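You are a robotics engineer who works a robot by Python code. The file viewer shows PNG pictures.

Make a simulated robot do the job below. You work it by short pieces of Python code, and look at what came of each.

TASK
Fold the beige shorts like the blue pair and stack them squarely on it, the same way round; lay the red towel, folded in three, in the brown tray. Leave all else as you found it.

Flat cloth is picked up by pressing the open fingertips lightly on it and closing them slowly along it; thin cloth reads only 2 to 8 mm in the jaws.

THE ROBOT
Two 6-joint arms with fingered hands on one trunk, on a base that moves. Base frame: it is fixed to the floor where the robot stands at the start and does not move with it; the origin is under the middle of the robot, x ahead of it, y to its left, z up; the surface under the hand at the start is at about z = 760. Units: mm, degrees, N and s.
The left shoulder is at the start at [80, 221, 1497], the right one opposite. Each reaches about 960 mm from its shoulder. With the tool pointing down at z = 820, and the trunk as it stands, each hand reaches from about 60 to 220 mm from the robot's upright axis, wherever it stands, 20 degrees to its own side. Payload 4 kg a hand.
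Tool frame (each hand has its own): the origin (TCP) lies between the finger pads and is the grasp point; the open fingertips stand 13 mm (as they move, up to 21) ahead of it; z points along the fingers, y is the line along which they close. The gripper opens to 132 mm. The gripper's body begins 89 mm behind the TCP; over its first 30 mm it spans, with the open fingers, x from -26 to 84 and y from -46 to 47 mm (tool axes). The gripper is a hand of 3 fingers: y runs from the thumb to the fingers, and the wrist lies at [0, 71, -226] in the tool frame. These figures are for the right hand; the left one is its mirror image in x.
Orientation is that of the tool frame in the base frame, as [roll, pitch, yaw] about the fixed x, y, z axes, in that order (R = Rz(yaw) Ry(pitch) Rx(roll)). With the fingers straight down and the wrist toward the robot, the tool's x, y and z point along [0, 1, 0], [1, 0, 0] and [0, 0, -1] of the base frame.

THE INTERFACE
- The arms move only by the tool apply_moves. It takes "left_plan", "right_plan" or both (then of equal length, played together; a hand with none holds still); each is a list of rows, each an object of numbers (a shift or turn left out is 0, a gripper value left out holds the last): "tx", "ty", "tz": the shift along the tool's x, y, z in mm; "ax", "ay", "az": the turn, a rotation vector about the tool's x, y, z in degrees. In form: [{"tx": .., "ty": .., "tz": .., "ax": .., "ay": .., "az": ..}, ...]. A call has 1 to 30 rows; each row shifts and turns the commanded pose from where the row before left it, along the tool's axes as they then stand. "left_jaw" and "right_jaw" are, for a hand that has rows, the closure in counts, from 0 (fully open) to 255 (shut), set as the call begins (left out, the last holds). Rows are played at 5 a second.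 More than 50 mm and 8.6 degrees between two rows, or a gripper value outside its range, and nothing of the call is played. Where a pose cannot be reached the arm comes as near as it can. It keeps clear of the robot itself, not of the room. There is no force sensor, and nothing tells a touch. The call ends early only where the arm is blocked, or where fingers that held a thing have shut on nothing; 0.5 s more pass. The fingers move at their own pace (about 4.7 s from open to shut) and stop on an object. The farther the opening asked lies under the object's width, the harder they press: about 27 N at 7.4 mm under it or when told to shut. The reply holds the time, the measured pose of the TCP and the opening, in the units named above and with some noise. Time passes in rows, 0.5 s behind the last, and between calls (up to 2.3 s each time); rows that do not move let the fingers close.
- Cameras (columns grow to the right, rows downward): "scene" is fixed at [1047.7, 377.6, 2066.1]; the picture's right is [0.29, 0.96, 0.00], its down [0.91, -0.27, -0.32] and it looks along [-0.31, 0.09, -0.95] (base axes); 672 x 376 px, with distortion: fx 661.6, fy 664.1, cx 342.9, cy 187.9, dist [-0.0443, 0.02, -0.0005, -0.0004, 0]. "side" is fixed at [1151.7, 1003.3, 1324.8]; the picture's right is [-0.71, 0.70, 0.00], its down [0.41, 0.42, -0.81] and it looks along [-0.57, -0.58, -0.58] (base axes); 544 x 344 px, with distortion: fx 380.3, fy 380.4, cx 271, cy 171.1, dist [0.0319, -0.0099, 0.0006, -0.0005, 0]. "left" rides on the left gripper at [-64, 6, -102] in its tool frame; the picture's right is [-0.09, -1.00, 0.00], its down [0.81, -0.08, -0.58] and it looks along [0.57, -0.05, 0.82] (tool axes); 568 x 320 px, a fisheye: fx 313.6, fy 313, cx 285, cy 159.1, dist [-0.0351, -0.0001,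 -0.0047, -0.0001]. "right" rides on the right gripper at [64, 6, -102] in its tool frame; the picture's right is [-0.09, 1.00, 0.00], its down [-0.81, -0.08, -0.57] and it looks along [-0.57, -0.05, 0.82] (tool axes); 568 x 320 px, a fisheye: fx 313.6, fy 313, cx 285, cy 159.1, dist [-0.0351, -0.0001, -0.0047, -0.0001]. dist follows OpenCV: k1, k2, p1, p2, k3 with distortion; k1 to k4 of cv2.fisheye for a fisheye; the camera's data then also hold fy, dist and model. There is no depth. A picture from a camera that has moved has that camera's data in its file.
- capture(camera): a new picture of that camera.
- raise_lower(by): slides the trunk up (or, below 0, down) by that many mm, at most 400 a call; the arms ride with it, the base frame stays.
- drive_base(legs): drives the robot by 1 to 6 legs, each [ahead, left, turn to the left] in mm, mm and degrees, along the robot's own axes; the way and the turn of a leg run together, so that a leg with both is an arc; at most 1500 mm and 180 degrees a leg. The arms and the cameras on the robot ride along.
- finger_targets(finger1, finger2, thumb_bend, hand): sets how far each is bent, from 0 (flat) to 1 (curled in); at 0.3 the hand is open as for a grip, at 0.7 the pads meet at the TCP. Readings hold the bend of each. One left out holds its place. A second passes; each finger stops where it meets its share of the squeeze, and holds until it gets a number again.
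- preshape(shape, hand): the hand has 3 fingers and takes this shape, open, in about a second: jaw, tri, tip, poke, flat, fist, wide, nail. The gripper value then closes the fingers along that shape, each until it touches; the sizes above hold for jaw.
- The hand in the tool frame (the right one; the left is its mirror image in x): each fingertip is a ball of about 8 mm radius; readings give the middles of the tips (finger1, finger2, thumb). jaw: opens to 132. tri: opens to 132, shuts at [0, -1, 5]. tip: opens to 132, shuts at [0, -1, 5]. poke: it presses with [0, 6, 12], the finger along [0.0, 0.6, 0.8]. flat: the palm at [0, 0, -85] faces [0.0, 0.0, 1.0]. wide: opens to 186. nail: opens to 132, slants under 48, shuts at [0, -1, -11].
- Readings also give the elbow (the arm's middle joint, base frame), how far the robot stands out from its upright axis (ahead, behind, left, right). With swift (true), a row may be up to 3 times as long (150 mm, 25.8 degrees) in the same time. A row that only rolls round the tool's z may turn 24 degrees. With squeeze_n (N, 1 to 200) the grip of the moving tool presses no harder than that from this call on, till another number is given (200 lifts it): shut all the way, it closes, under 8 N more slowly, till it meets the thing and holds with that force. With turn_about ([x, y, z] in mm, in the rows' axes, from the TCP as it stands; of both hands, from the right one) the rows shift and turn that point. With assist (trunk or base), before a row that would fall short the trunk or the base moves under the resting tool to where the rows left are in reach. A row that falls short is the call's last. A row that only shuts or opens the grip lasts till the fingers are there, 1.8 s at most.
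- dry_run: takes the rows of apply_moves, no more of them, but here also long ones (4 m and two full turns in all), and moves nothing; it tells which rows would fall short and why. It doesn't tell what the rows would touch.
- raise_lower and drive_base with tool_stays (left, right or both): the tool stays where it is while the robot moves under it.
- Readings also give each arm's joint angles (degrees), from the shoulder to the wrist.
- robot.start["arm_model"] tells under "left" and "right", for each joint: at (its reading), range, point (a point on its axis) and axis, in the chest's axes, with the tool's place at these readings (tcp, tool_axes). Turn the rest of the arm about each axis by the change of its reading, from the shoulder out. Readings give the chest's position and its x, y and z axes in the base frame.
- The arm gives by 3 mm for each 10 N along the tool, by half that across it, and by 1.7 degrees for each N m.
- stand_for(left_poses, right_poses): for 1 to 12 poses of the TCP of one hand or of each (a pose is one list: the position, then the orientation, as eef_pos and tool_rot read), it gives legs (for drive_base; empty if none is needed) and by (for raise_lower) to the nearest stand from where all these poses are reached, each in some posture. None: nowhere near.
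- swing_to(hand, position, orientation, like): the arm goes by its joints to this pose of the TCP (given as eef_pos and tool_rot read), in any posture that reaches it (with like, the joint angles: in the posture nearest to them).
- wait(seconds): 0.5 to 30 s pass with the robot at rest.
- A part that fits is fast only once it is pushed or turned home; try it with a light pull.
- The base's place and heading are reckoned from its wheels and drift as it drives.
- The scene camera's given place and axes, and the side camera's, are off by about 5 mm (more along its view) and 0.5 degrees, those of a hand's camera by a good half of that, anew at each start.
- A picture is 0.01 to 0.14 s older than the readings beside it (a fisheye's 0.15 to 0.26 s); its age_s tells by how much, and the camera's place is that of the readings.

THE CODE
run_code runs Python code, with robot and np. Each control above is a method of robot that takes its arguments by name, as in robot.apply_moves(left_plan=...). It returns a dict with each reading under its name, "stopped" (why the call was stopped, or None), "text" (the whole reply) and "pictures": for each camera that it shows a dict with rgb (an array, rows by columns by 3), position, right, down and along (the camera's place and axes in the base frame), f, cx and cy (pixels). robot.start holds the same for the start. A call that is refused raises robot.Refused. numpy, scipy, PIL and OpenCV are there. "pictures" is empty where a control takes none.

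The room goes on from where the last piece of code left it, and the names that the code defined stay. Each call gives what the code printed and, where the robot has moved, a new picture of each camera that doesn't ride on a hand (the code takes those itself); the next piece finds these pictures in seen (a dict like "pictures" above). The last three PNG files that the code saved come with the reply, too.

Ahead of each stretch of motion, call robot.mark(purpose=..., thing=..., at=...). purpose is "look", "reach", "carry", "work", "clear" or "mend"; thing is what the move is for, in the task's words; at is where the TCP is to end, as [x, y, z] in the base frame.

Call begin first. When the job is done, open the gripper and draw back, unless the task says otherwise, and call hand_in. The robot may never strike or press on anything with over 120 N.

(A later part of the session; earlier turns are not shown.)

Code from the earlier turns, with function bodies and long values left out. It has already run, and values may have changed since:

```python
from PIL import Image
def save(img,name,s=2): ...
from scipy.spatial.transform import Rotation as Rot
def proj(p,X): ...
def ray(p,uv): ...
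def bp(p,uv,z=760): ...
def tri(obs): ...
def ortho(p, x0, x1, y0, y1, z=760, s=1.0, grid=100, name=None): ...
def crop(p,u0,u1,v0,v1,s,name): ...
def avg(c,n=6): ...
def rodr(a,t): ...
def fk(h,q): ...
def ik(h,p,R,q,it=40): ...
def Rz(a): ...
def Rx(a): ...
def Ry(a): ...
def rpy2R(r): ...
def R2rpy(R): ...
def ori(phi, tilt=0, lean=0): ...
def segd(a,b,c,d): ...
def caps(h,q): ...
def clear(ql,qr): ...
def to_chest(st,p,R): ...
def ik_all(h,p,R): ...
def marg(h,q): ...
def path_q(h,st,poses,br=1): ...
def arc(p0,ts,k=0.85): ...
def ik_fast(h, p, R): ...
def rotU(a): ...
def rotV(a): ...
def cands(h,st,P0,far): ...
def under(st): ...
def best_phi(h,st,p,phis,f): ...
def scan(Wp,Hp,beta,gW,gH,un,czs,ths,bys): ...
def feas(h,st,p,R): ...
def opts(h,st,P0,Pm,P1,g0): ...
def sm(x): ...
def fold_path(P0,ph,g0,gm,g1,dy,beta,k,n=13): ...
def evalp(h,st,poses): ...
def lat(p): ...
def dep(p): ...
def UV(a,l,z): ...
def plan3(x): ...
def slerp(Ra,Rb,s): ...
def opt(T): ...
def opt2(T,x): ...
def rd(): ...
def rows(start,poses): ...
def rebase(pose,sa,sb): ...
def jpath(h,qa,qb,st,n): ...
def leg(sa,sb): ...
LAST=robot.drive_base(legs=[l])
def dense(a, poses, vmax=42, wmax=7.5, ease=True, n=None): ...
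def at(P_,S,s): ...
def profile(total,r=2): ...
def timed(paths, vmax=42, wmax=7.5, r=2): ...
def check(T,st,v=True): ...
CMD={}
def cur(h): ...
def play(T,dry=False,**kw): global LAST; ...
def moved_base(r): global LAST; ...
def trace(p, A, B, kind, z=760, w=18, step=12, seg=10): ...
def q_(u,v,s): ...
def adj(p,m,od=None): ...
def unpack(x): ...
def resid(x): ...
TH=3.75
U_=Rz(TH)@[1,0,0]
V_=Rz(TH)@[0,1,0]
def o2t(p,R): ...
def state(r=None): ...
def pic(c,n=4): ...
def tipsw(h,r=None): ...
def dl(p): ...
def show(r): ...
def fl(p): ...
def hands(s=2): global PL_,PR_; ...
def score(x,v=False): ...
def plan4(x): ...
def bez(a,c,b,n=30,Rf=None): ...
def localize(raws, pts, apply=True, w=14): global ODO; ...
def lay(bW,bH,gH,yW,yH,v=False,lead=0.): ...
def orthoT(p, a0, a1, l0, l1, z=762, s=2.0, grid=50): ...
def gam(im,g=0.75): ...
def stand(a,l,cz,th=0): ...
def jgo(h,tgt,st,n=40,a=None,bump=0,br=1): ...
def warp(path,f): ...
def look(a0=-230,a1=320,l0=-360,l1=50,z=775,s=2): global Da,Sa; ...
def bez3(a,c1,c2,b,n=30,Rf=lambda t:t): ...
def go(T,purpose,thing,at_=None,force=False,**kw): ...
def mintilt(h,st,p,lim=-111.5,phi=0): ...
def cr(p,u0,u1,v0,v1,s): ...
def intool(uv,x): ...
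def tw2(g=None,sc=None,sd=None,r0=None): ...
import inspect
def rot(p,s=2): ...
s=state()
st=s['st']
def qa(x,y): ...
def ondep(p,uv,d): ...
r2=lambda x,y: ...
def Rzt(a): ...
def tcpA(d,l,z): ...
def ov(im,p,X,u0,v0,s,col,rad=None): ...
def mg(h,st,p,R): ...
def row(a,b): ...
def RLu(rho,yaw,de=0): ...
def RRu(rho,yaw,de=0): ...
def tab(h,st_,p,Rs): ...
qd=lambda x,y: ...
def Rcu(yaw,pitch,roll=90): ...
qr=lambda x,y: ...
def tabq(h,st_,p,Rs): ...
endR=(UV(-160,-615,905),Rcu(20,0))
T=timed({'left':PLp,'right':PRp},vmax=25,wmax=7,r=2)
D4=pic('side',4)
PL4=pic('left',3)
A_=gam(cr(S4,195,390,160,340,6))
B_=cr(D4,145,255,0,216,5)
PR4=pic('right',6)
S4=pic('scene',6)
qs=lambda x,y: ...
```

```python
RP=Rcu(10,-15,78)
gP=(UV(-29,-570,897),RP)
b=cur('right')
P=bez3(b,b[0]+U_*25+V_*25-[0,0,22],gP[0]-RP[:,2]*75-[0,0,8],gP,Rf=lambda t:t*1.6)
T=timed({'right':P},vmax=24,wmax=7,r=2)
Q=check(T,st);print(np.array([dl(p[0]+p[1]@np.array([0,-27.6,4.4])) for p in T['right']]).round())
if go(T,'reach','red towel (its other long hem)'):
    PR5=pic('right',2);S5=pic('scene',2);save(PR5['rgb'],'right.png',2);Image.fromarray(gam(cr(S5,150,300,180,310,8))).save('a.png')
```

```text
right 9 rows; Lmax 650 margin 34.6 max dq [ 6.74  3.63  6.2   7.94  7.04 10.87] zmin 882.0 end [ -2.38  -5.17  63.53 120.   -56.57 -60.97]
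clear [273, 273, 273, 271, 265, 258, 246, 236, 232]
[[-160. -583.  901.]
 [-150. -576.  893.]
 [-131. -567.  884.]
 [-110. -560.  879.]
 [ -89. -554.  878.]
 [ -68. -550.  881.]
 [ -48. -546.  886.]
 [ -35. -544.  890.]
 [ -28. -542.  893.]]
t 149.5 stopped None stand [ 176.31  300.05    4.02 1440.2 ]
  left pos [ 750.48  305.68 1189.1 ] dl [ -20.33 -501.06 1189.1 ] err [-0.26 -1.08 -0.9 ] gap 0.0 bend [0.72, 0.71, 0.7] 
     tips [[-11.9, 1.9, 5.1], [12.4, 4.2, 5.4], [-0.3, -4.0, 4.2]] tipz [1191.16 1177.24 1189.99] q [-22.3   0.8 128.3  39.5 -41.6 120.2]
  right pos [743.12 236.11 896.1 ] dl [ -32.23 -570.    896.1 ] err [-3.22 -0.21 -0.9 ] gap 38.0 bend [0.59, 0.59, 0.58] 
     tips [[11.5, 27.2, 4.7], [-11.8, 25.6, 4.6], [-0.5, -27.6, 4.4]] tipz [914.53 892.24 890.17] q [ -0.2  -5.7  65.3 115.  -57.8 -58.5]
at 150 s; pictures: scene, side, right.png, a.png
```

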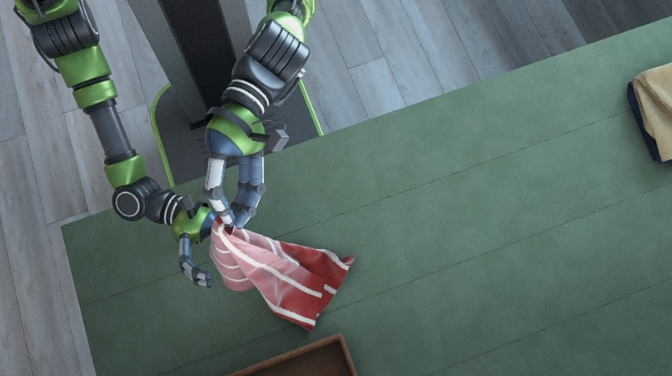

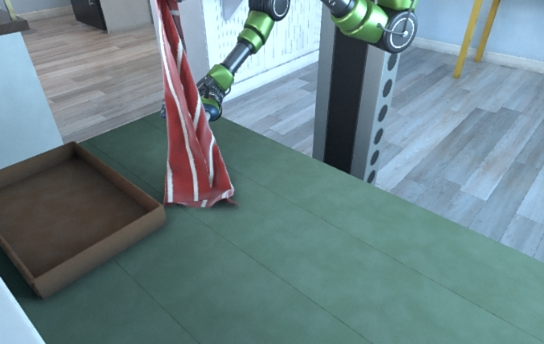

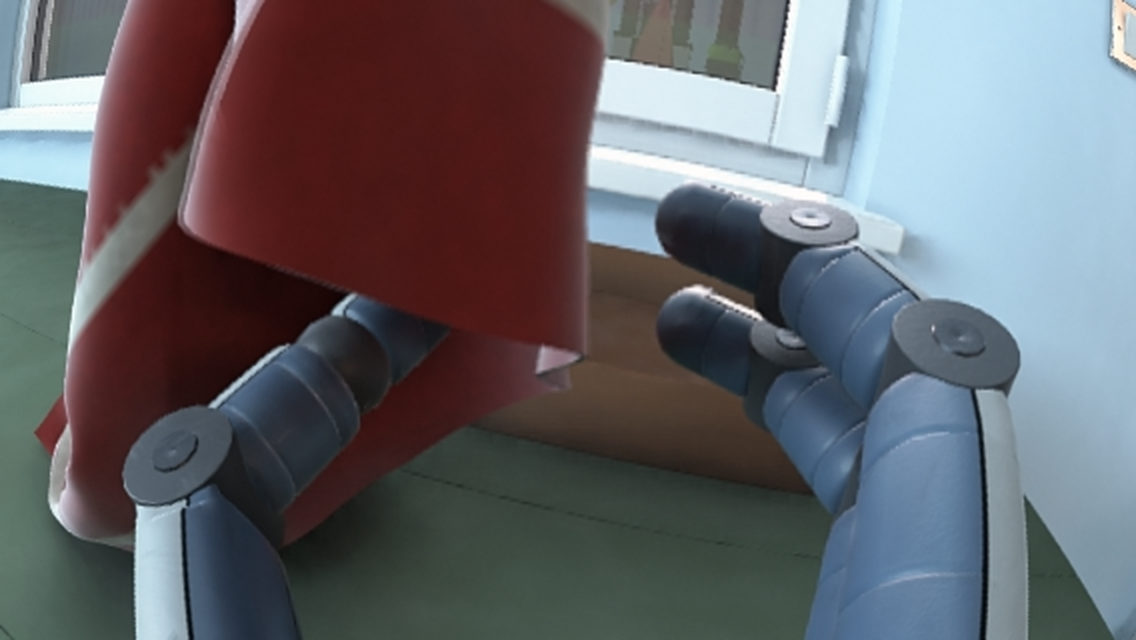

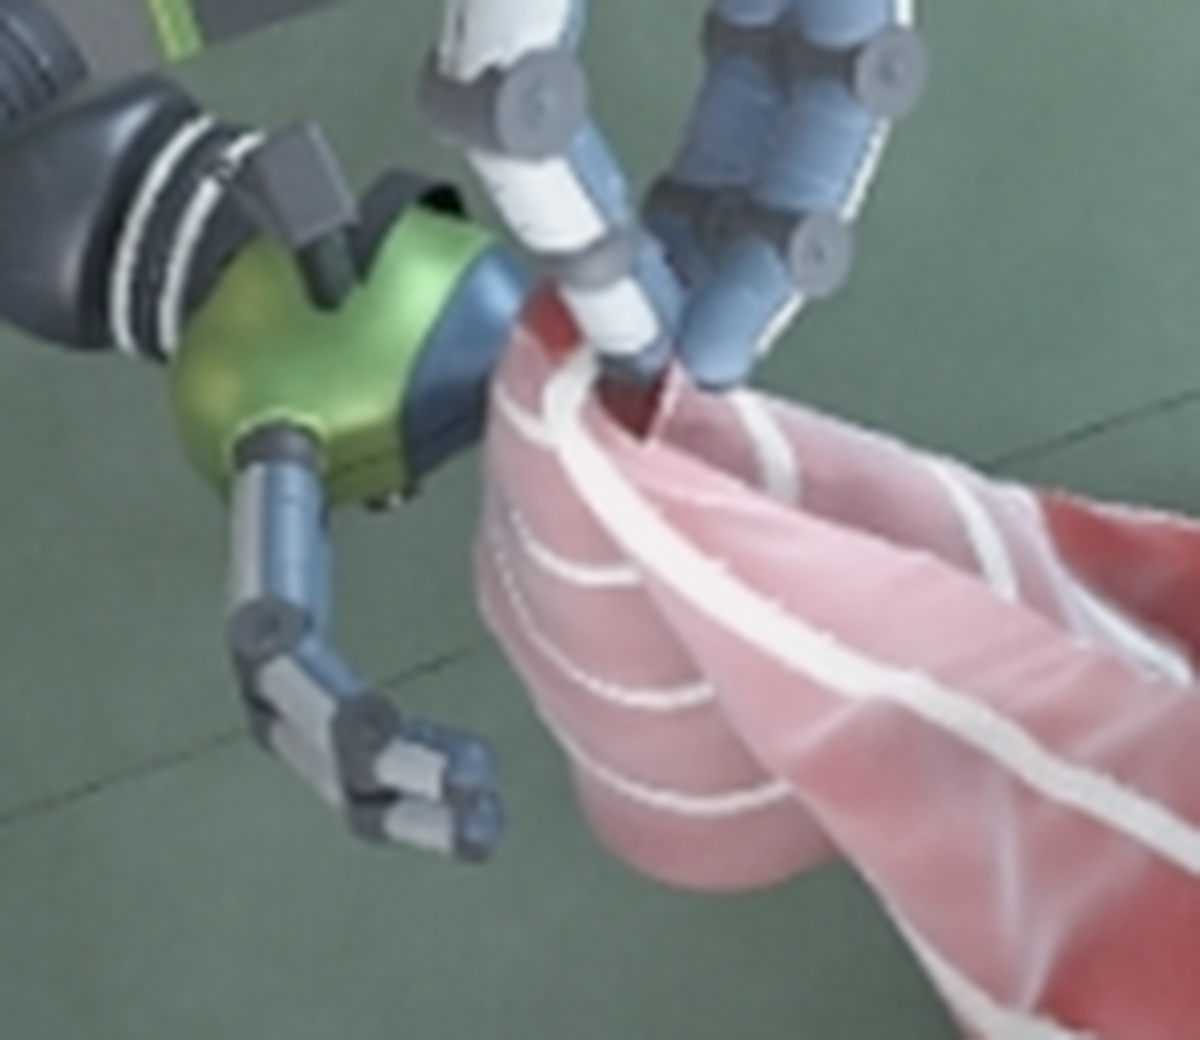

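```python
play({'right':[gP]*7},right_jaw=255)
PR5=pic('right',2);save(PR5['rgb'],'right.png',2)
for cz in (1440,1540):
  st_=(st[0],st[1],st[2],cz); print('chest',cz); dz=0
  for d in (-140,-100):
    for yaw,de in ((-30,20),(-30,45),(-45,20)):
        print(d,yaw,de,'Lu',tab('left',st_,UV(d,-465,1275),[RLu(r,yaw,de) for r in (50,70,90,105)]))
    for le in (20,45):
        print(d,le,'R',tab('right',st_,UV(d,-715,1117),[ori(TH,r,le) for r in (60,75,90,105)]))
```

```text
t 153.6 stopped None stand [ 176.31  300.05    4.02 1440.2 ]
  left pos [ 750.58  305.58 1189.  ] dl [ -20.24 -501.17 1189.  ] err [-0.16 -1.18 -1.  ] gap 0.0 bend [0.72, 0.71, 0.7] 
     tips [[-11.9, 1.9, 5.1], [12.4, 4.2, 5.4], [-0.3, -4.0, 4.2]] tipz [1191.06 1177.14 1189.89] q [-22.3   0.8 128.3  39.5 -41.6 120.2]
  right pos [743.12 236.01 895.8 ] dl [ -32.24 -570.1   895.8 ] err [-3.22 -0.31 -1.2 ] gap 0.0 bend [0.72, 0.72, 0.7] 
     tips [[11.8, 3.0, 5.6], [-11.2, 4.5, 5.5], [0.3, -5.0, 4.7]] tipz [908.98 887.72 896.05] q [ -0.2  -5.7  65.3 114.9 -57.8 -58.5]
chest 1440
-140 -30 20 Lu  -8( -70 157)  -4( -32 134)   5( -20  45)  10( -38  10)
-140 -30 45 Lu  -6( -82 134)  -4( -52 106)   4( -38  55)  14( -44  18)
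-140 -45 20 Lu  -4( -75 147)   0( -49 117)   9( -42  69)  19( -51  40)
-140 20 R  -8(-123 -23)   2(-100 -34)   6( -79 -48)  14( -62 -65)
-140 45 R -17(-132 -38)  -3(-118 -52)  10(-104 -66)  22( -91 -81)
-100 -30 20 Lu  -2( -69 155)   0( -35 131)  10( -22  54)  13( -38  16)
-100 -30 45 Lu   0( -81 132)   0( -54 105)   9( -40  58)  19( -45  22)
-100 -45 20 Lu   2( -74 145)   5( -50 117)  14( -43  72)  24( -51  42)
-100 20 R  -7(-122 -21)   7(-100 -30)  10( -78 -42)  17( -59 -59)
-100 45 R -14(-129 -37)   0(-115 -50)  13(-101 -63)  26( -87 -78)
chest 1540
-140 -30 20 Lu   0( -46 145)   7( -19  91)  16( -34  16)   3( -54   1)
-140 -30 45 Lu   0( -64 117)   6( -42  78)  18( -43  27)  27( -56   1)
-140 -45 20 Lu   3( -60 127)  10( -46  88)  23( -52  48)  16( -65  28)
-140 20 R  10(-104 -32)  16( -83 -44)  22( -65 -60)  31( -53 -81)
-140 45 R  -3(-118 -53)   9(-105 -66)  21( -93 -80)  32( -82 -95)
-100 -30 20 Lu   5( -48 143)  11( -23  94)  22( -34  23)   6( -54   5)
-100 -30 45 Lu   6( -65 115)  11( -45  80)  22( -44  31)  29( -56   5)
-100 -45 20 Lu   9( -61 126)  15( -47  91)  28( -52  51)  17( -65  30)
-100 20 R  10(-104 -29)  20( -83 -39)  25( -64 -53)  34( -49 -75)
-100 45 R  -1(-116 -50)  11(-103 -62)  25( -89 -76)  36( -78 -92)
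at 154 s; pictures: scene, side, right.png
```

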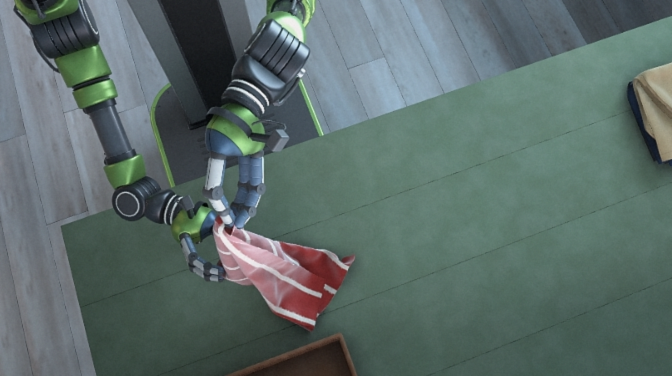

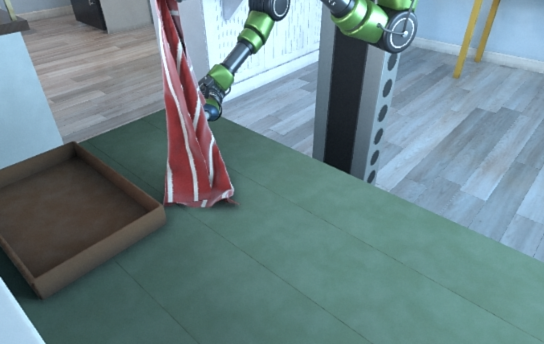

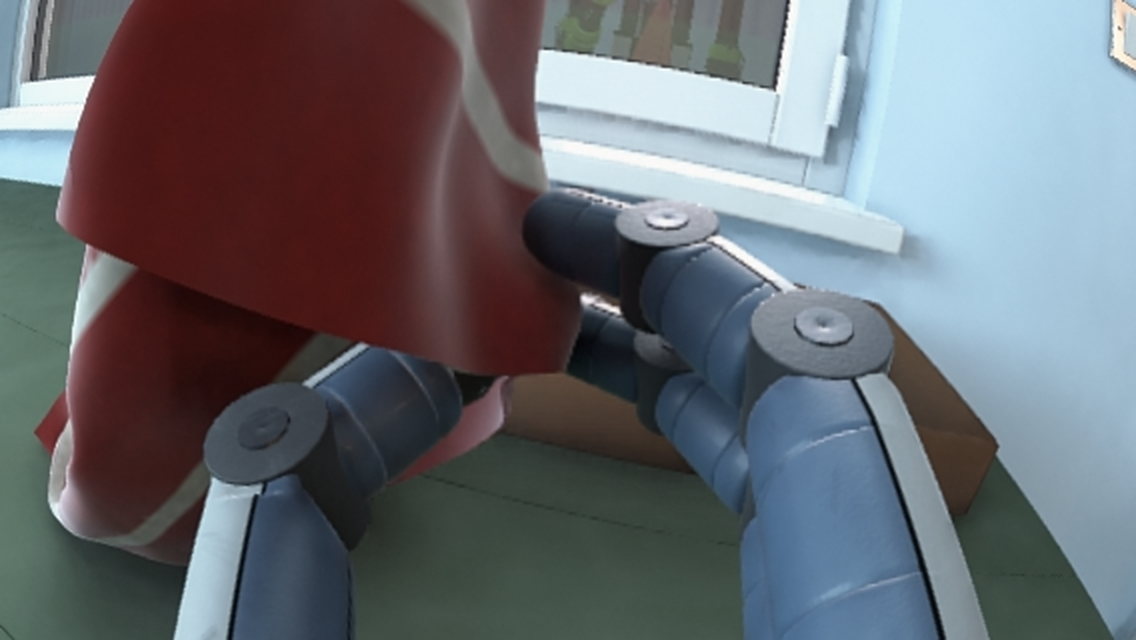

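```python
a=cur('left');b=cur('right')
hL=(UV(-125,-465,1285),RLu(90,-42,20)); hR=(UV(-125,-715,1127),ori(TH,92,35))
PLp=bez3(a,a[0]+[0,0,60],hL[0]+U_*50+[0,0,5],hL,n=40)
PRp=bez3(b,b[0]+[0,0,85]-V_*70,hR[0]+U_*50+V_*15-[0,0,40],hR,n=40)
T=timed({'left':PLp,'right':PRp},vmax=30,wmax=7,r=3)
Q=check(T,st);print([round(np.linalg.norm(p[0]-q[0])) for p,q in zip(T['left'],T['right'])])
go(T,'work','red towel (spread it, hanging)')
```

```text
left 15 rows; Lmax 380 margin 8.8 max dq [1.13 2.25 1.19 7.56 0.67 6.31] zmin 1193.7 end [-11.75 -16.3  138.   111.21 -38.28  70.86]
right 15 rows; Lmax 644 margin 13.7 max dq [4.59 1.95 7.37 9.69 4.26 3.95] zmin 902.3 end [ 38.01 -16.5  133.27  48.13 -93.64 -59.6 ]
clear [231, 231, 232, 233, 234, 234, 235, 236, 237, 239, 240, 241, 240, 239, 239]
[301, 300, 298, 296, 295, 295, 295, 295, 296, 297, 298, 298, 297, 296, 296]
t 157.2 stopped None stand [ 176.31  300.05    4.02 1440.2 ]
  left pos [ 643.32  333.91 1284.6 ] dl [-125.42 -465.89 1284.6 ] err [-0.36 -0.91 -0.4 ] gap 0.0 bend [0.72, 0.71, 0.7] 
     tips [[-11.9, 1.9, 5.1], [12.4, 4.2, 5.4], [-0.3, -4.0, 4.2]] tipz [1286.88 1276.4  1288.45] q [-12.7 -15.9 138.  110.6 -37.5  70.9]
  right pos [ 660.82   92.46 1132.  ] dl [-123.74 -707.97 1132.  ] err [0.79 7.1  5.  ] gap 0.0 bend [0.72, 0.71, 0.71] 
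     tips [[11.8, 0.8, 5.6], [-11.2, 4.5, 5.5], [-0.2, -3.9, 3.1]] tipz [1132.26 1137.   1128.11] q [ 37.1 -15.1 134.5  46.8 -95.6 -59.3]
at 158 s; pictures: scene, side
```

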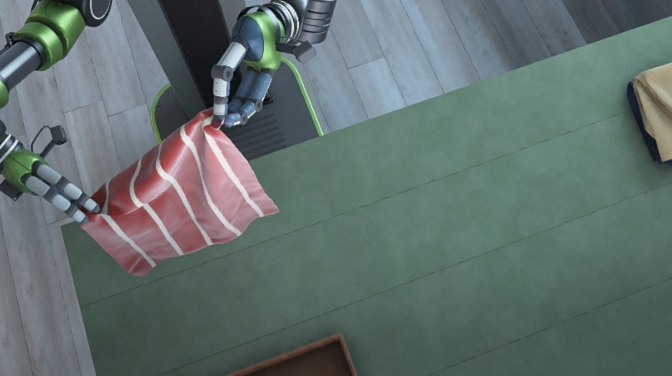

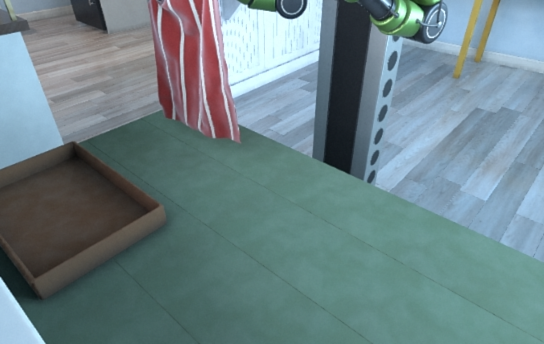

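```python
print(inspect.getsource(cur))
s=state(8)
print(np.degrees(Rot.from_matrix(s['right'][1]@CMD['right'][1].T).as_rotvec()), np.degrees(Rot.from_matrix(s['left'][1]@CMD['left'][1].T).as_rotvec()))
print(LAST['text'])
S6=pic('scene',3);D6=pic('side',3);PL6=pic('left',2);PR6=pic('right',2)
A_=gam(cr(S6,70,290,100,285,5));B_=cr(D6,140,255,0,185,5)
Image.fromarray(np.hstack([A_,B_])).save('a.png')
save(PL6['rgb'],'left.png',2);save(PR6['rgb'],'right.png',2)
```

```text
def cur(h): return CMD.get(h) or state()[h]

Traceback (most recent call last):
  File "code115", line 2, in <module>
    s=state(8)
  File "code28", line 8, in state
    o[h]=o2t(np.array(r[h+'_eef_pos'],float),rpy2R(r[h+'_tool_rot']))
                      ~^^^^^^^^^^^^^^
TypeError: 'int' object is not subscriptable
at 158 s; pictures: none, as the robot has not moved
```

```python
s=state()
print(np.degrees(Rot.from_matrix(s['right'][1]@CMD['right'][1].T).as_rotvec()), np.degrees(Rot.from_matrix(s['left'][1]@CMD['left'][1].T).as_rotvec()))
S6=pic('scene',3);D6=pic('side',3);PL6=pic('left',2);PR6=pic('right',2)
A_=gam(cr(S6,70,290,100,285,5));B_=cr(D6,140,255,0,185,5)
Image.fromarray(np.hstack([A_,B_])).save('a.png')
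save(PL6['rgb'],'left.png',2);save(PR6['rgb'],'right.png',2)
```

```text
[-2.16  0.34  1.63] [0.06 0.07 0.31]
at 161 s; pictures: a.png, left.png, right.png
```

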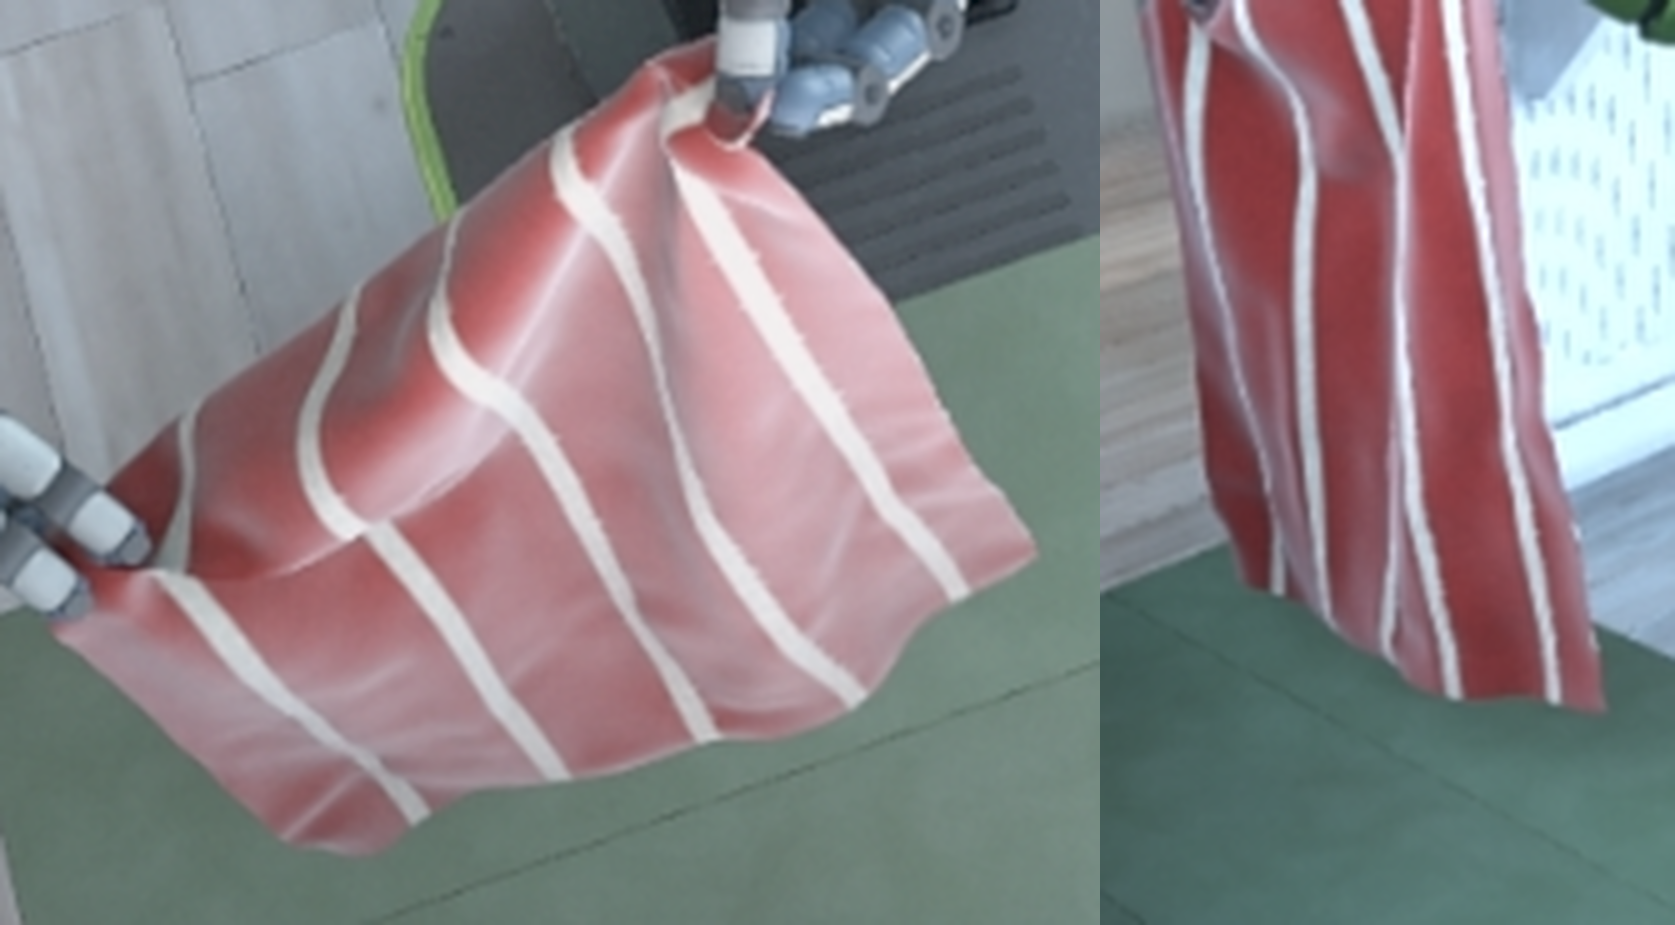

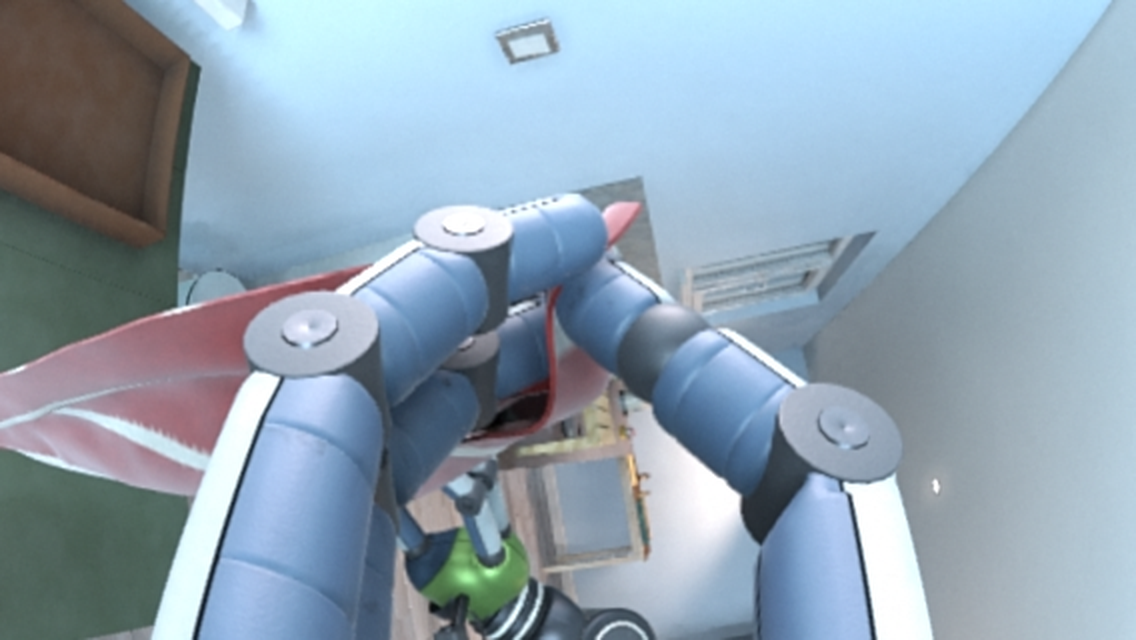

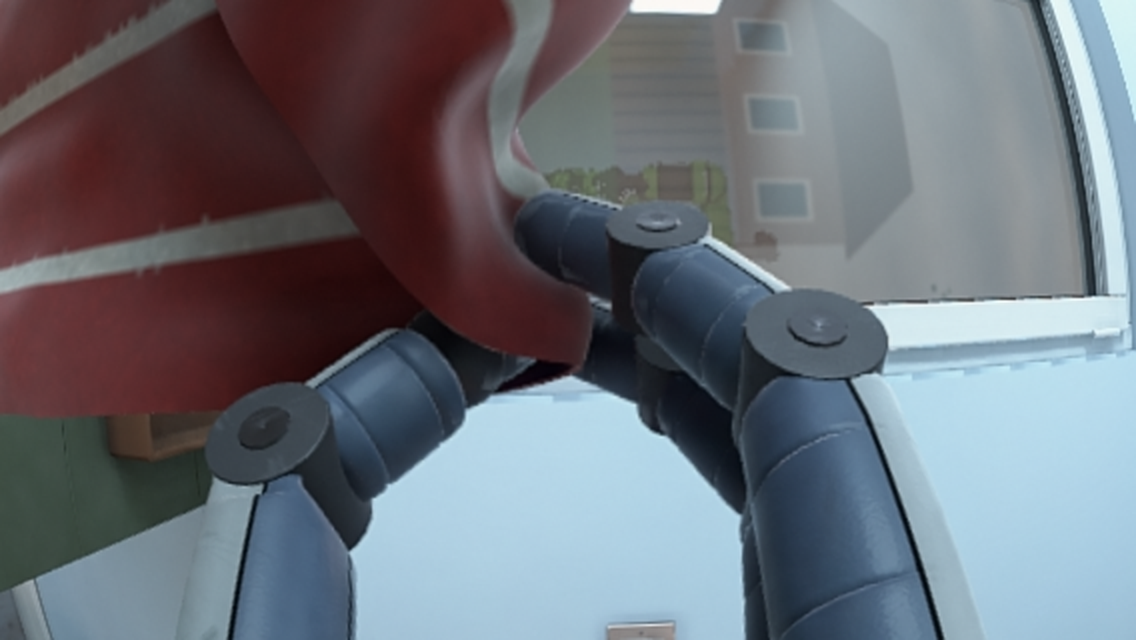

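```python
CMD['right']=(s['right'][0].copy(),s['right'][1].copy())
S6=pic('scene',3);D6=pic('side',3)
A_=gam(cr(S6,70,290,100,285,5));B_=cr(D6,140,255,0,185,5)
Image.fromarray(np.hstack([A_,B_])).save('a.png')
qs=lambda x,y: np.array([70+(x+.5)/5-.5,100+(y+.5)/5-.5]); qd=lambda x,y: np.array([140+(x-1100+.5)/5-.5,(y+.5)/5-.5])
for nm,s_,d_ in (('B',(1036,550),(1605,710)),('s1',(958,597),(1553,703)),('s2',(857,703),(1453,698)),('s3',(708,740),(1388,655)),('s4',(558,779),(1327,618)),('s5',(420,820),(1280,593)),('C',(375,853),(1245,585))):
    X,e=tri([(S6,qs(*s_)),(D6,qd(*d_))]);print(nm,dl(X).round(),e,round(np.linalg.norm(X-cur('left')[0])),round(np.linalg.norm(X-cur('right')[0])))
```

```text
B [-130. -438.  835.] [0.7, 0.7] 451 402
s1 [-125. -472.  827.] [0.3, 0.3] 458 385
s2 [-100. -523.  822.] [0.0, 0.0] 468 362
s3 [-106. -581.  823.] [0.3, 0.3] 477 334
s4 [-111. -641.  822.] [0.6, 0.6] 495 317
s5 [-118. -696.  816.] [0.7, 0.7] 523 317
C [-109. -716.  818.] [0.4, 0.4] 531 315
at 161 s; pictures: a.png
```

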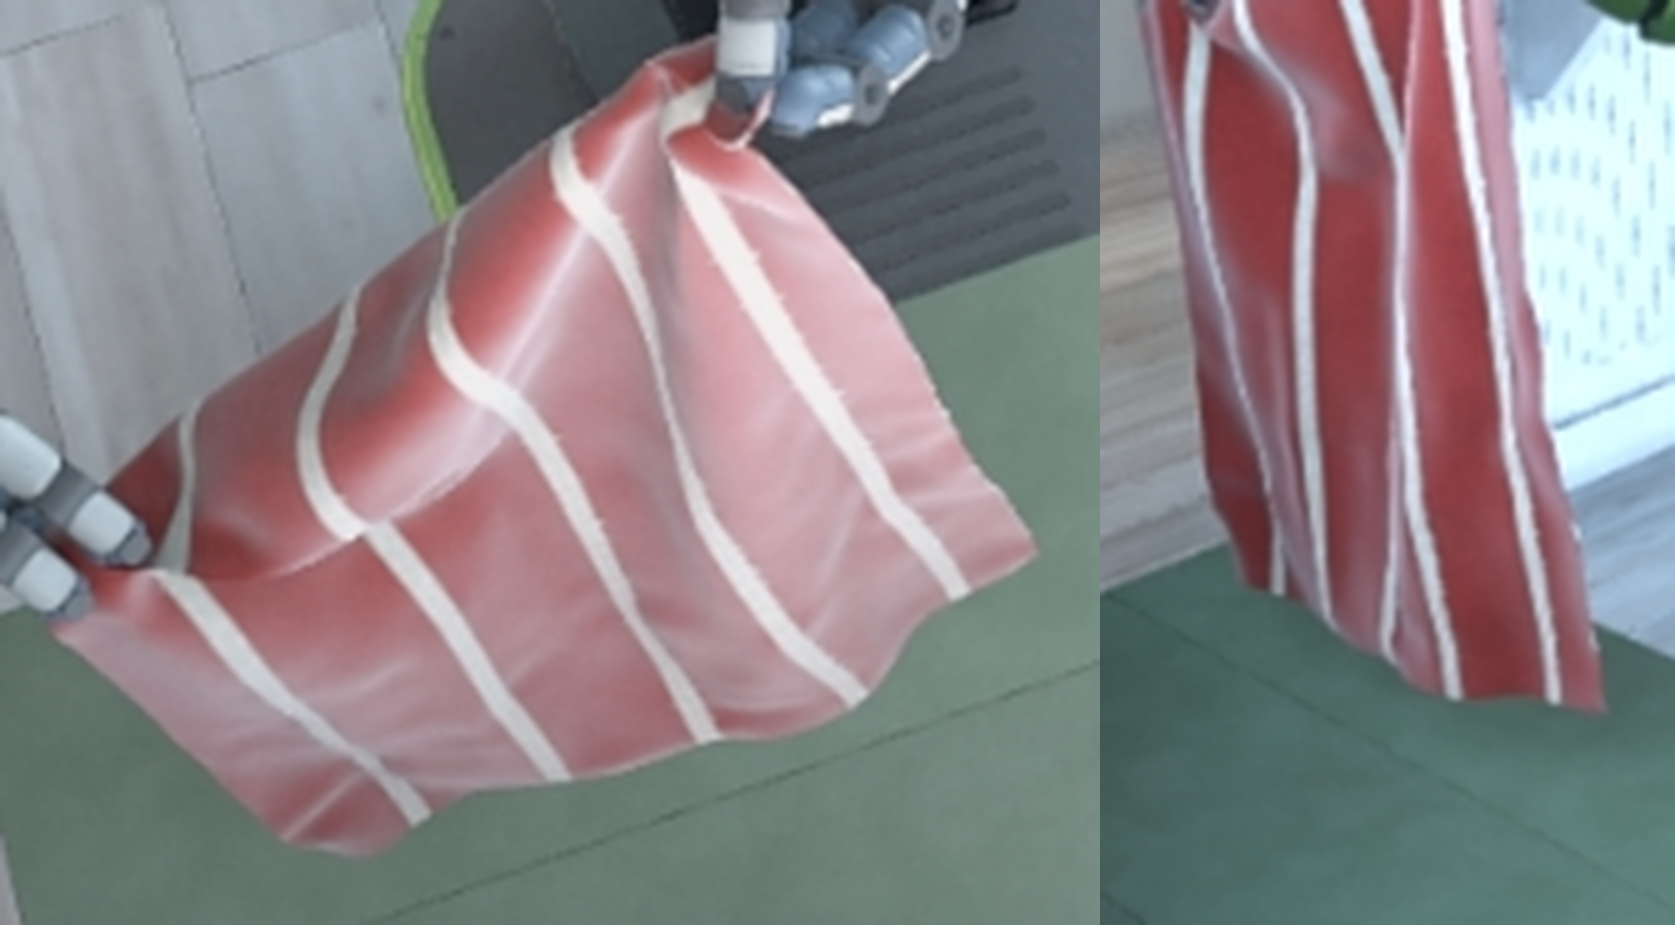

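```python
from scipy.interpolate import PchipInterpolator as PI
a=cur('left');b=cur('right')
# key points of the right grip (dep,z), lead angle of left grip, tilts
KP=np.array([[dep(b[0]),b[0][2],90,92,90],[-150,1106,90,90,90],[-160,1082,90,88,88],[-140,1064,89,85,86],[-98,1040,86,80,82],[-45,1000,85,72,76],[10,952,85,62,68],[75,893,78,50,58],[118,853,62,42,50],[140,838,42,40,45]])
def layN(K):
    L_=[];R_=[]
    for d,z,ph,rr,rl in K:
        R_.append((UV(d,-718,z),ori(TH,rr,33)))
        L_.append((UV(d+147*np.cos(np.radians(ph)),-465,z+147*np.sin(np.radians(ph))),RLu(rl,-42,20)))
    return L_,R_
ss=np.r_[0,np.cumsum(np.linalg.norm(np.diff(KP[:,:2],axis=0),axis=1))]
fK=PI(ss,KP)
s1=np.r_[np.array([14,32,50,68,88,112]),np.arange(142,ss[6]-10,33),ss[6]]
L1,R1=layN(fK(s1))
T={'left':L1,'right':R1};Q=check(T,st);print(np.c_[Q['left'],Q['right']].round());print(fK(s1).round())
print(robot.dry_run(left_plan=rows(a,L1),right_plan=rows(b,R1))['text'])
for cz in (1385,1330):
    st_=(st[0],st[1],st[2],cz)
    L2,R2=layN(fK(np.linspace(ss[6],ss[-1],8)));check({'left':L2,'right':R2},st_)
    print('pinch',tab('left',st_,UV(10,-455,775),[ori(TH,r) for r in (0,5,10)]),tab('right',st_,UV(10,-720,775),[ori(TH,r) for r in (0,5,10)]))
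```

```text
left 11 rows; Lmax 498 margin 9.5 max dq [1.33 4.44 5.63 3.99 1.   4.9 ] zmin 1098.4 end [ -6.69   0.46 104.87  97.44 -46.85  77.36]
right 11 rows; Lmax 536 margin 12.3 max dq [3.66 5.41 8.31 2.73 0.85 3.82] zmin 952.0 end [ 21.56   5.41  96.1   29.   -94.72 -43.46]
clear [235, 235, 235, 235, 235, 235, 235, 235, 234, 234, 231]
[[-12. -19. 137. 115. -39.  66.  39. -19. 135.  48. -93. -60.]
 [-13. -22. 137. 119. -40.  61.  41. -21. 134.  47. -93. -62.]
 [-13. -25. 136. 121. -41.  57.  42. -22. 133.  47. -93. -64.]
 [-13. -26. 136. 120. -42.  57.  42. -23. 132.  46. -93. -65.]
 [-12. -23. 133. 118. -43.  59.  39. -20. 129.  44. -92. -62.]
 [-11. -19. 129. 115. -43.  63.  36. -17. 126.  41. -92. -59.]
 [ -9. -15. 125. 111. -44.  67.  32. -13. 122.  39. -92. -55.]
 [ -8. -11. 120. 108. -45.  70.  29.  -9. 117.  36. -92. -51.]
 [ -8.  -7. 115. 105. -45.  72.  26.  -5. 111.  33. -93. -48.]
 [ -7.  -4. 110. 101. -46.  75.  24.   0. 104.  31. -94. -46.]
 [ -7.   0. 105.  97. -47.  77.  22.   5.  96.  29. -95. -43.]]
[[-135. 1123.   90.   91.   90.]
 [-147. 1110.   90.   90.   90.]
 [-157. 1094.   90.   89.   89.]
 [-159. 1078.   90.   88.   88.]
 [-142. 1065.   89.   85.   86.]
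 [-121. 1053.   88.   83.   84.]
 [ -95. 1038.   86.   80.   82.]
 [ -68. 1019.   85.   76.   79.]
 [ -42.  998.   85.   72.   76.]
 [ -17.  976.   85.   67.   72.]
 [  10.  952.   85.   62.   68.]]
every row is in reach
left fingertips at the last pose, as now bent (base frame): [[803.0, 346.0, 1099.0], [787.0, 331.0, 1089.0], [794.0, 336.0, 1101.0]]
right fingertips at the last pose, as now bent (base frame): [[792.0, 101.0, 954.0], [805.0, 81.0, 951.0], [794.0, 89.0, 948.0]]
left 8 rows; Lmax 714 margin 26.3 max dq [ 0.21 18.42 37.47 10.45  0.87 20.19] zmin 936.4 end [ -5.84  48.15  28.3   93.   -48.88  63.9 ]
right 8 rows; Lmax 702 margin 12.3 max dq [ 1.3   7.47 15.18  1.32  5.76  1.64] zmin 838.0 end [ 14.79  40.77  38.69  22.48 -90.91 -37.95]
clear [231, 228, 226, 226, 225, 226, 231, 231]
pinch      x           x        9(-105  20)   0(-114  -3)  -1(-116  -3)   0(-115  -3)
left 8 rows; Lmax 690 margin 29.1 max dq [ 0.21 13.33 27.8   6.    1.74 13.71] zmin 936.4 end [ -5.84  43.71  46.09  81.42 -49.54  81.54]
right 8 rows; Lmax 675 margin 4.6 max dq [ 1.3   5.45 11.32  1.39  4.02  1.08] zmin 838.0 end [  14.79   37.94   53.12   22.97 -101.6   -33.45]
clear [231, 228, 227, 226, 225, 226, 231, 231]
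pinch  -1(-116  21)  -3(-118  22)  -2(-117  23) -12(-127  -3) -11(-126  -3) -10(-125  -3)
at 161 s; pictures: scene, side
```

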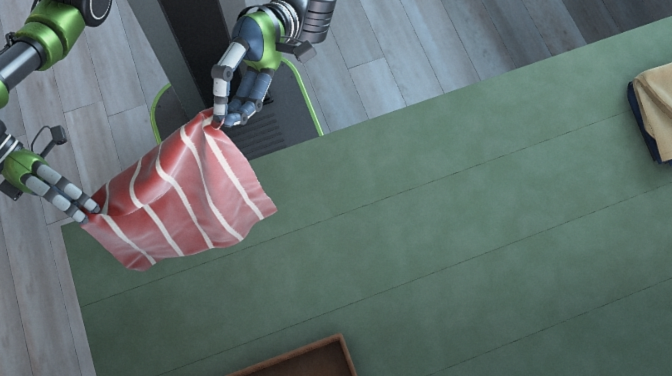

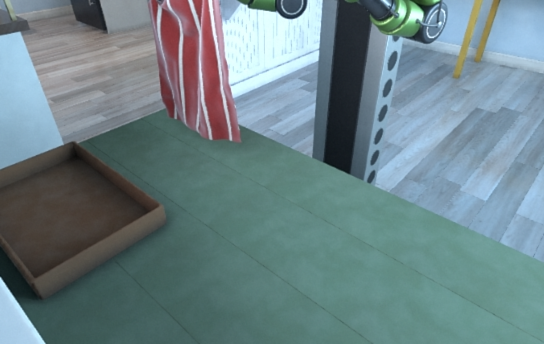

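```python
go({'left':L1,'right':R1},'work','red towel (lay it out flat)')
look(-260,180,-820,-360,765,2)
```

```text
t 163.4 stopped None stand [ 176.41  300.05    4.02 1440.2 ]
  left pos [ 791.04  343.15 1098.1 ] dl [  22.59 -466.32 1098.1 ] err [-0.13 -1.33 -0.34] gap 0.0 bend [0.72, 0.71, 0.7] 
     tips [[-11.9, 1.9, 5.1], [12.4, 4.2, 5.4], [-0.3, -4.0, 4.2]] tipz [1098.35 1088.44 1100.09] q [ -7.3   0.8 105.   97.1 -46.7  77.5]
  right pos [795.95  89.99 953.3 ] dl [  10.93 -719.27  953.3 ] err [ 1.01 -1.2   1.3 ] gap 0.0 bend [0.72, 0.71, 0.71] 
     tips [[12.8, 2.6, 6.3], [-11.2, 4.5, 5.5], [-0.2, -3.9, 3.1]] tipz [956.34 952.36 948.58] q [ 22.3   5.5  96.6  29.3 -94.8 -44.2]
at 165 s; pictures: scene, side, o1.png
```

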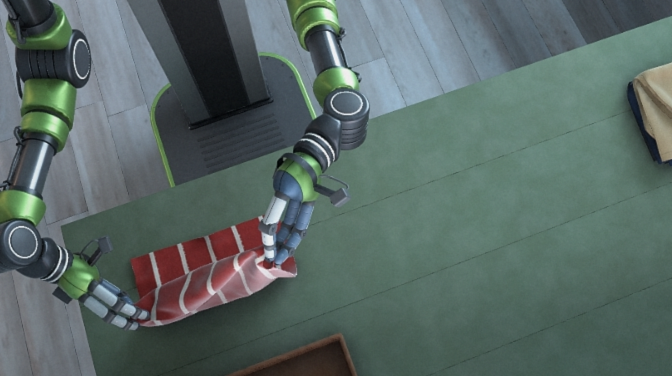

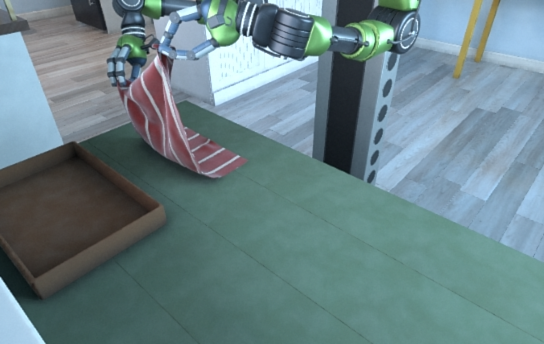

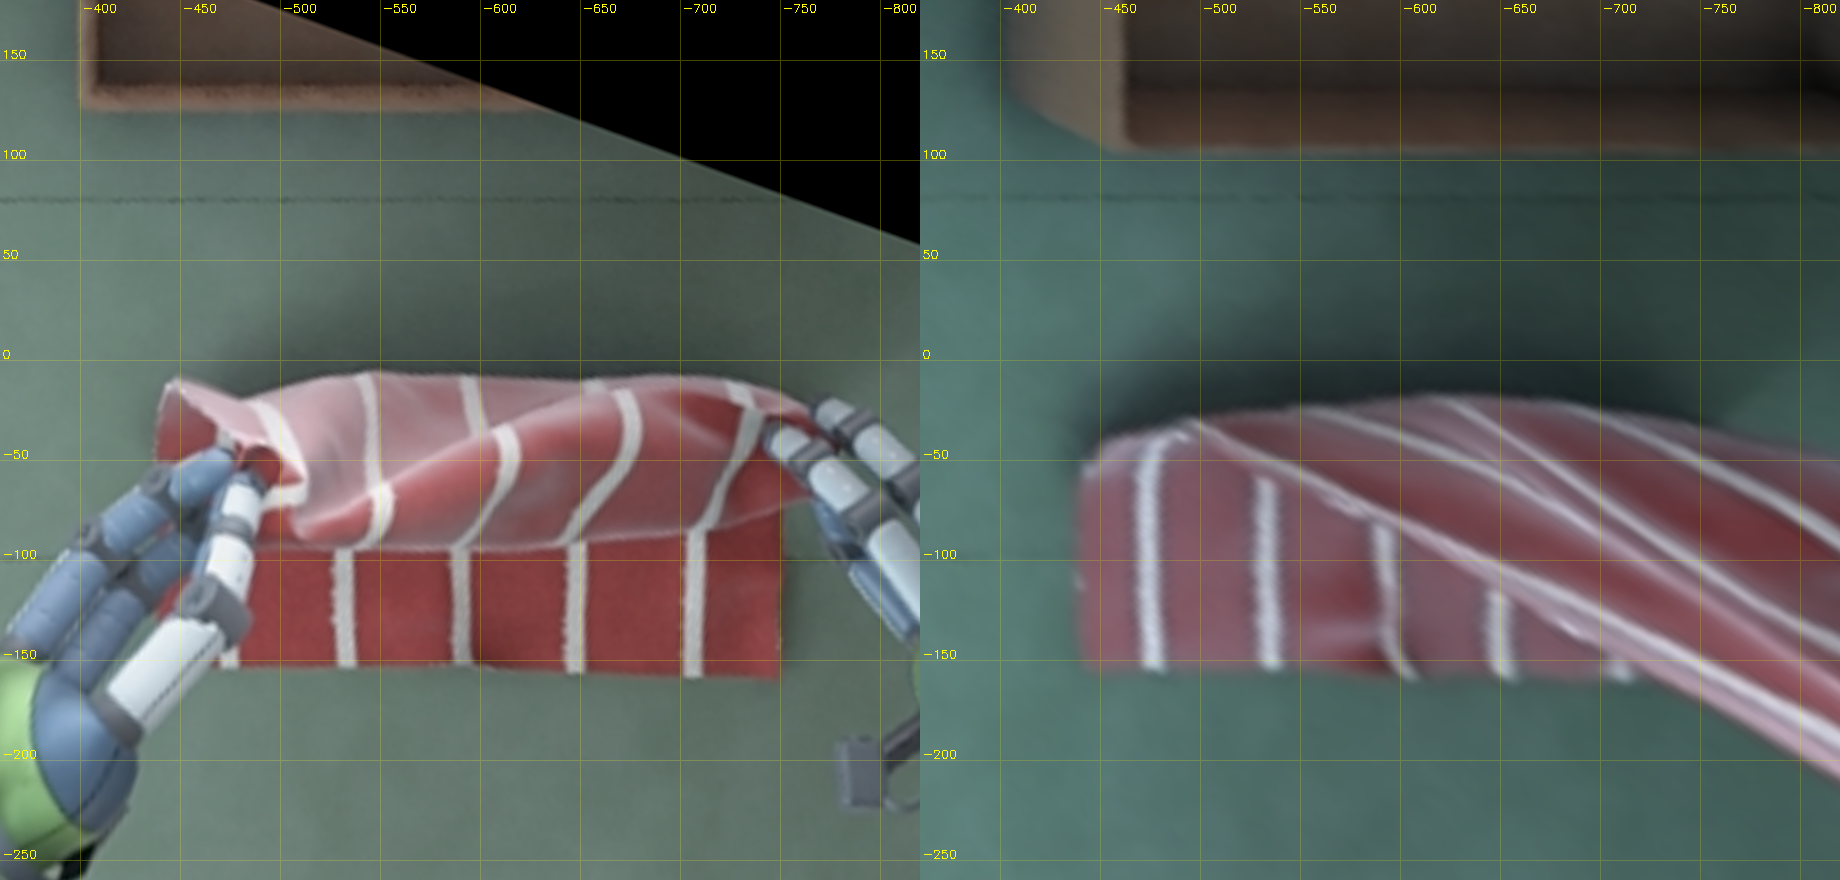

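```python
best=[]
for bd in (-545,-535,-525,-515):
    for th in (-4,-6,-8):
        st_=stand(bd,-455,1440,th)
        o=[]
        for h,l in (('left',-462),('right',-724)):
            for z in (772,800):
                q,L=mg(h,st_,UV(4,l,z),ori(TH,2)); o.append((round(L),None if q is None else round(q[4])))
        print(bd,th,o)
```

```text
-545 -4 [(714, -102), (697, -110), (704, -109), (686, -116)]
-545 -6 [(708, -105), (691, -112), (710, -107), (693, -115)]
-545 -8 [(701, -107), (684, -113), (716, -103), (699, -113)]
-535 -4 [(707, -105), (690, -112), (696, -111), (679, -118)]
-535 -6 [(701, -107), (683, -113), (702, -109), (685, -116)]
-535 -8 [(694, -108), (677, -115), (708, -107), (691, -115)]
-525 -4 [(700, -107), (683, -113), (688, -113), (671, -119)]
-525 -6 [(693, -108), (676, -115), (694, -111), (677, -118)]
-525 -8 [(687, -110), (670, -116), (700, -110), (683, -117)]
-515 -4 [(693, -108), (675, -115), (681, -114), (663, -120)]
-515 -6 [(686, -110), (669, -116), (686, -113), (669, -119)]
-515 -8 [(680, -111), (662, -117), (692, -112), (675, -118)]
at 165 s; pictures: none, as the robot has not moved
```

```python
S2_=stand(-538,-455,1440,-6)
robot.mark(purpose='work',thing='red towel (lay it out flat)',at=fl(UV(140,-718,838)))
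lg=leg(state()['st'],S2_);print(lg)
r=robot.drive_base(legs=[lg],tool_stays='both'); moved_base(r); CMD.clear()
st=state()['st'];print(dl(np.array([st[0],st[1],0])),st[2]-TH)
a=cur('left');b=cur('right')
KP2=np.array([[dep(b[0]),b[0][2],85,62,68],[72,896,78,50,58],[112,856,60,42,50],[132,838,40,40,45]])
ss2=np.r_[0,np.cumsum(np.linalg.norm(np.diff(KP2[:,:2],axis=0),axis=1))]
fK2=PI(ss2,KP2);L2,R2=layN(fK2(np.linspace(0,ss2[-1],40)))
L2[0]=a;R2[0]=b
T=timed({'left':L2,'right':R2},vmax=32,wmax=6,r=2);Q=check(T,st)
print(np.array([np.r_[dl(p[0]),dl(q[0])] for p,q in zip(T['left'],T['right'])]).round())
play(T,dry=True)
```

```text
[54.8, 16.9, -6.27]
t 166.5 stopped None stand [ 224.53  320.69   -1.78 1440.2 ]
  left pos [ 788.44  343.43 1098.4 ] dl [  20.01 -465.88 1098.4 ] err [-0.13 -1.33 -0.34] gap 0.0 bend [0.72, 0.71, 0.7] 
     tips [[-11.9, 1.9, 5.1], [12.4, 4.2, 5.4], [-0.3, -4.0, 4.2]] tipz [1098.63 1088.73 1100.38] q [ -3.8 -11.  117.1  95.9 -43.8  77.7]
  right pos [794.15  90.57 952.8 ] dl [   9.17 -718.57  952.8 ] err [ 1.02 -1.21  1.29] gap 0.0 bend [0.72, 0.71, 0.71] 
     tips [[12.8, 2.6, 6.3], [-11.2, 4.5, 5.5], [0.5, -3.6, 2.4]] tipz [955.86 951.8  948.8 ] q [ 18.5   1.8 100.8  29.5 -96.8 -45.8]
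[-544.18 -451.69    0.  ] -5.527789777444789
left 11 rows; Lmax 681 margin 32.4 max dq [0.42 5.19 9.92 3.07 0.79 4.21] zmin 932.5 end [ -1.66  30.33  50.27  89.59 -47.2   69.44]
right 11 rows; Lmax 706 margin 17.9 max dq [1.45 4.3  7.8  1.39 2.49 1.39] zmin 838.0 end [ 10.86  37.19  35.45  22.19 -85.28 -42.23]
clear [229, 228, 226, 225, 225, 227, 230, 232, 231, 231, 231]
[[  29. -465. 1093.   16. -718.  947.]
 [  45. -465. 1081.   30. -718.  935.]
 [  70. -465. 1063.   50. -718.  917.]
 [  96. -465. 1045.   67. -718.  900.]
 [ 121. -465. 1027.   83. -718.  885.]
 [ 147. -465. 1010.   96. -718.  872.]
 [ 173. -465.  992.  107. -718.  861.]
 [ 198. -465.  974.  117. -718.  852.]
 [ 222. -465.  954.  125. -718.  844.]
 [ 237. -465.  940.  130. -718.  840.]
 [ 245. -465.  932.  132. -718.  838.]]
every row is in reach
left fingertips at the last pose, as now bent (base frame): [[1024.0, 361.0, 931.0], [1006.0, 348.0, 923.0], [1016.0, 350.0, 932.0]]
right fingertips at the last pose, as now bent (base frame): [[915.0, 109.0, 840.0], [925.0, 89.0, 832.0], [913.0, 96.0, 834.0]]
at 167 s; pictures: scene, side
```

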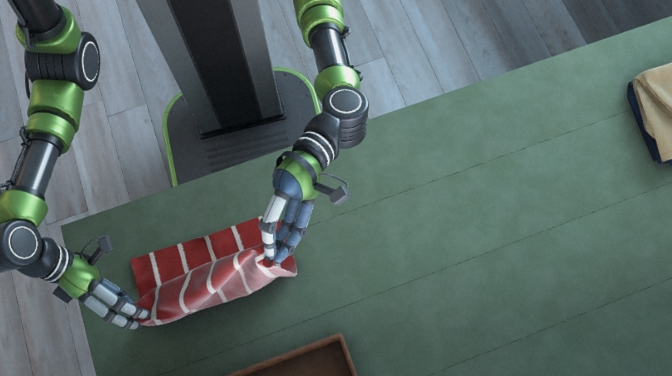

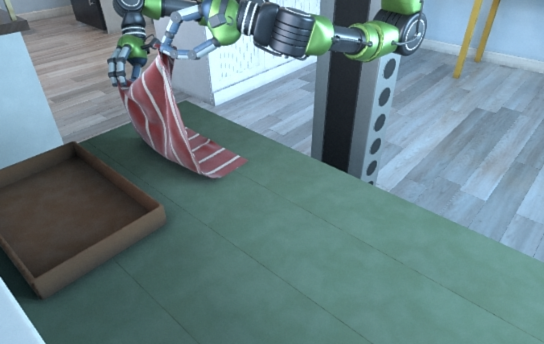

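```python
KP2=np.array([[dep(b[0]),b[0][2],85,62,68],[72,896,78,50,58],[110,857,58,42,50],[128,838,30,42,45]])
ss2=np.r_[0,np.cumsum(np.linalg.norm(np.diff(KP2[:,:2],axis=0),axis=1))]
fK2=PI(ss2,KP2);L2,R2=layN(fK2(np.linspace(0,ss2[-1],40)))
L2[0]=a;R2[0]=b
T=timed({'left':L2,'right':R2},vmax=32,wmax=6,r=2);Q=check(T,st)
go(T,'work','red towel (lay it out flat)')
hands(2)
```

```text
left 12 rows; Lmax 702 margin 32.4 max dq [ 0.42  5.34 11.28  3.5   0.77  6.43] zmin 911.5 end [ -1.52  35.16  38.23  96.17 -47.69  59.68]
right 12 rows; Lmax 699 margin 17.9 max dq [1.42 4.29 7.63 1.37 2.45 1.37] zmin 838.0 end [ 11.16  34.24  40.28  22.68 -85.43 -42.66]
clear [230, 228, 226, 225, 225, 226, 230, 232, 232, 232, 231, 232]
t 171.0 stopped None stand [ 224.62  320.79   -1.78 1440.2 ]
  left pos [1023.8   360.48  912.1 ] dl [ 255.98 -464.26  912.1 ] err [0.62 0.78 0.6 ] gap 0.0 bend [0.72, 0.71, 0.7] 
     tips [[-11.9, 1.9, 5.1], [11.6, 3.7, 5.5], [-0.3, -4.0, 4.2]] tipz [910.07 902.98 911.87] q [ -1.1  33.3  42.5  94.3 -48.   62.4]
  right pos [913.97  99.46 837.1 ] dl [ 129.32 -717.53  837.1 ] err [ 1.28  0.55 -0.9 ] gap 0.0 bend [0.72, 0.71, 0.72] 
     tips [[11.3, 2.7, 5.1], [-11.2, 4.5, 5.5], [0.5, -3.6, 2.4]] tipz [840.27 832.18 833.39] q [ 10.9  32.7  43.7  22.7 -86.6 -41.9]
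at 171 s; pictures: scene, side, left.png, right.png
```

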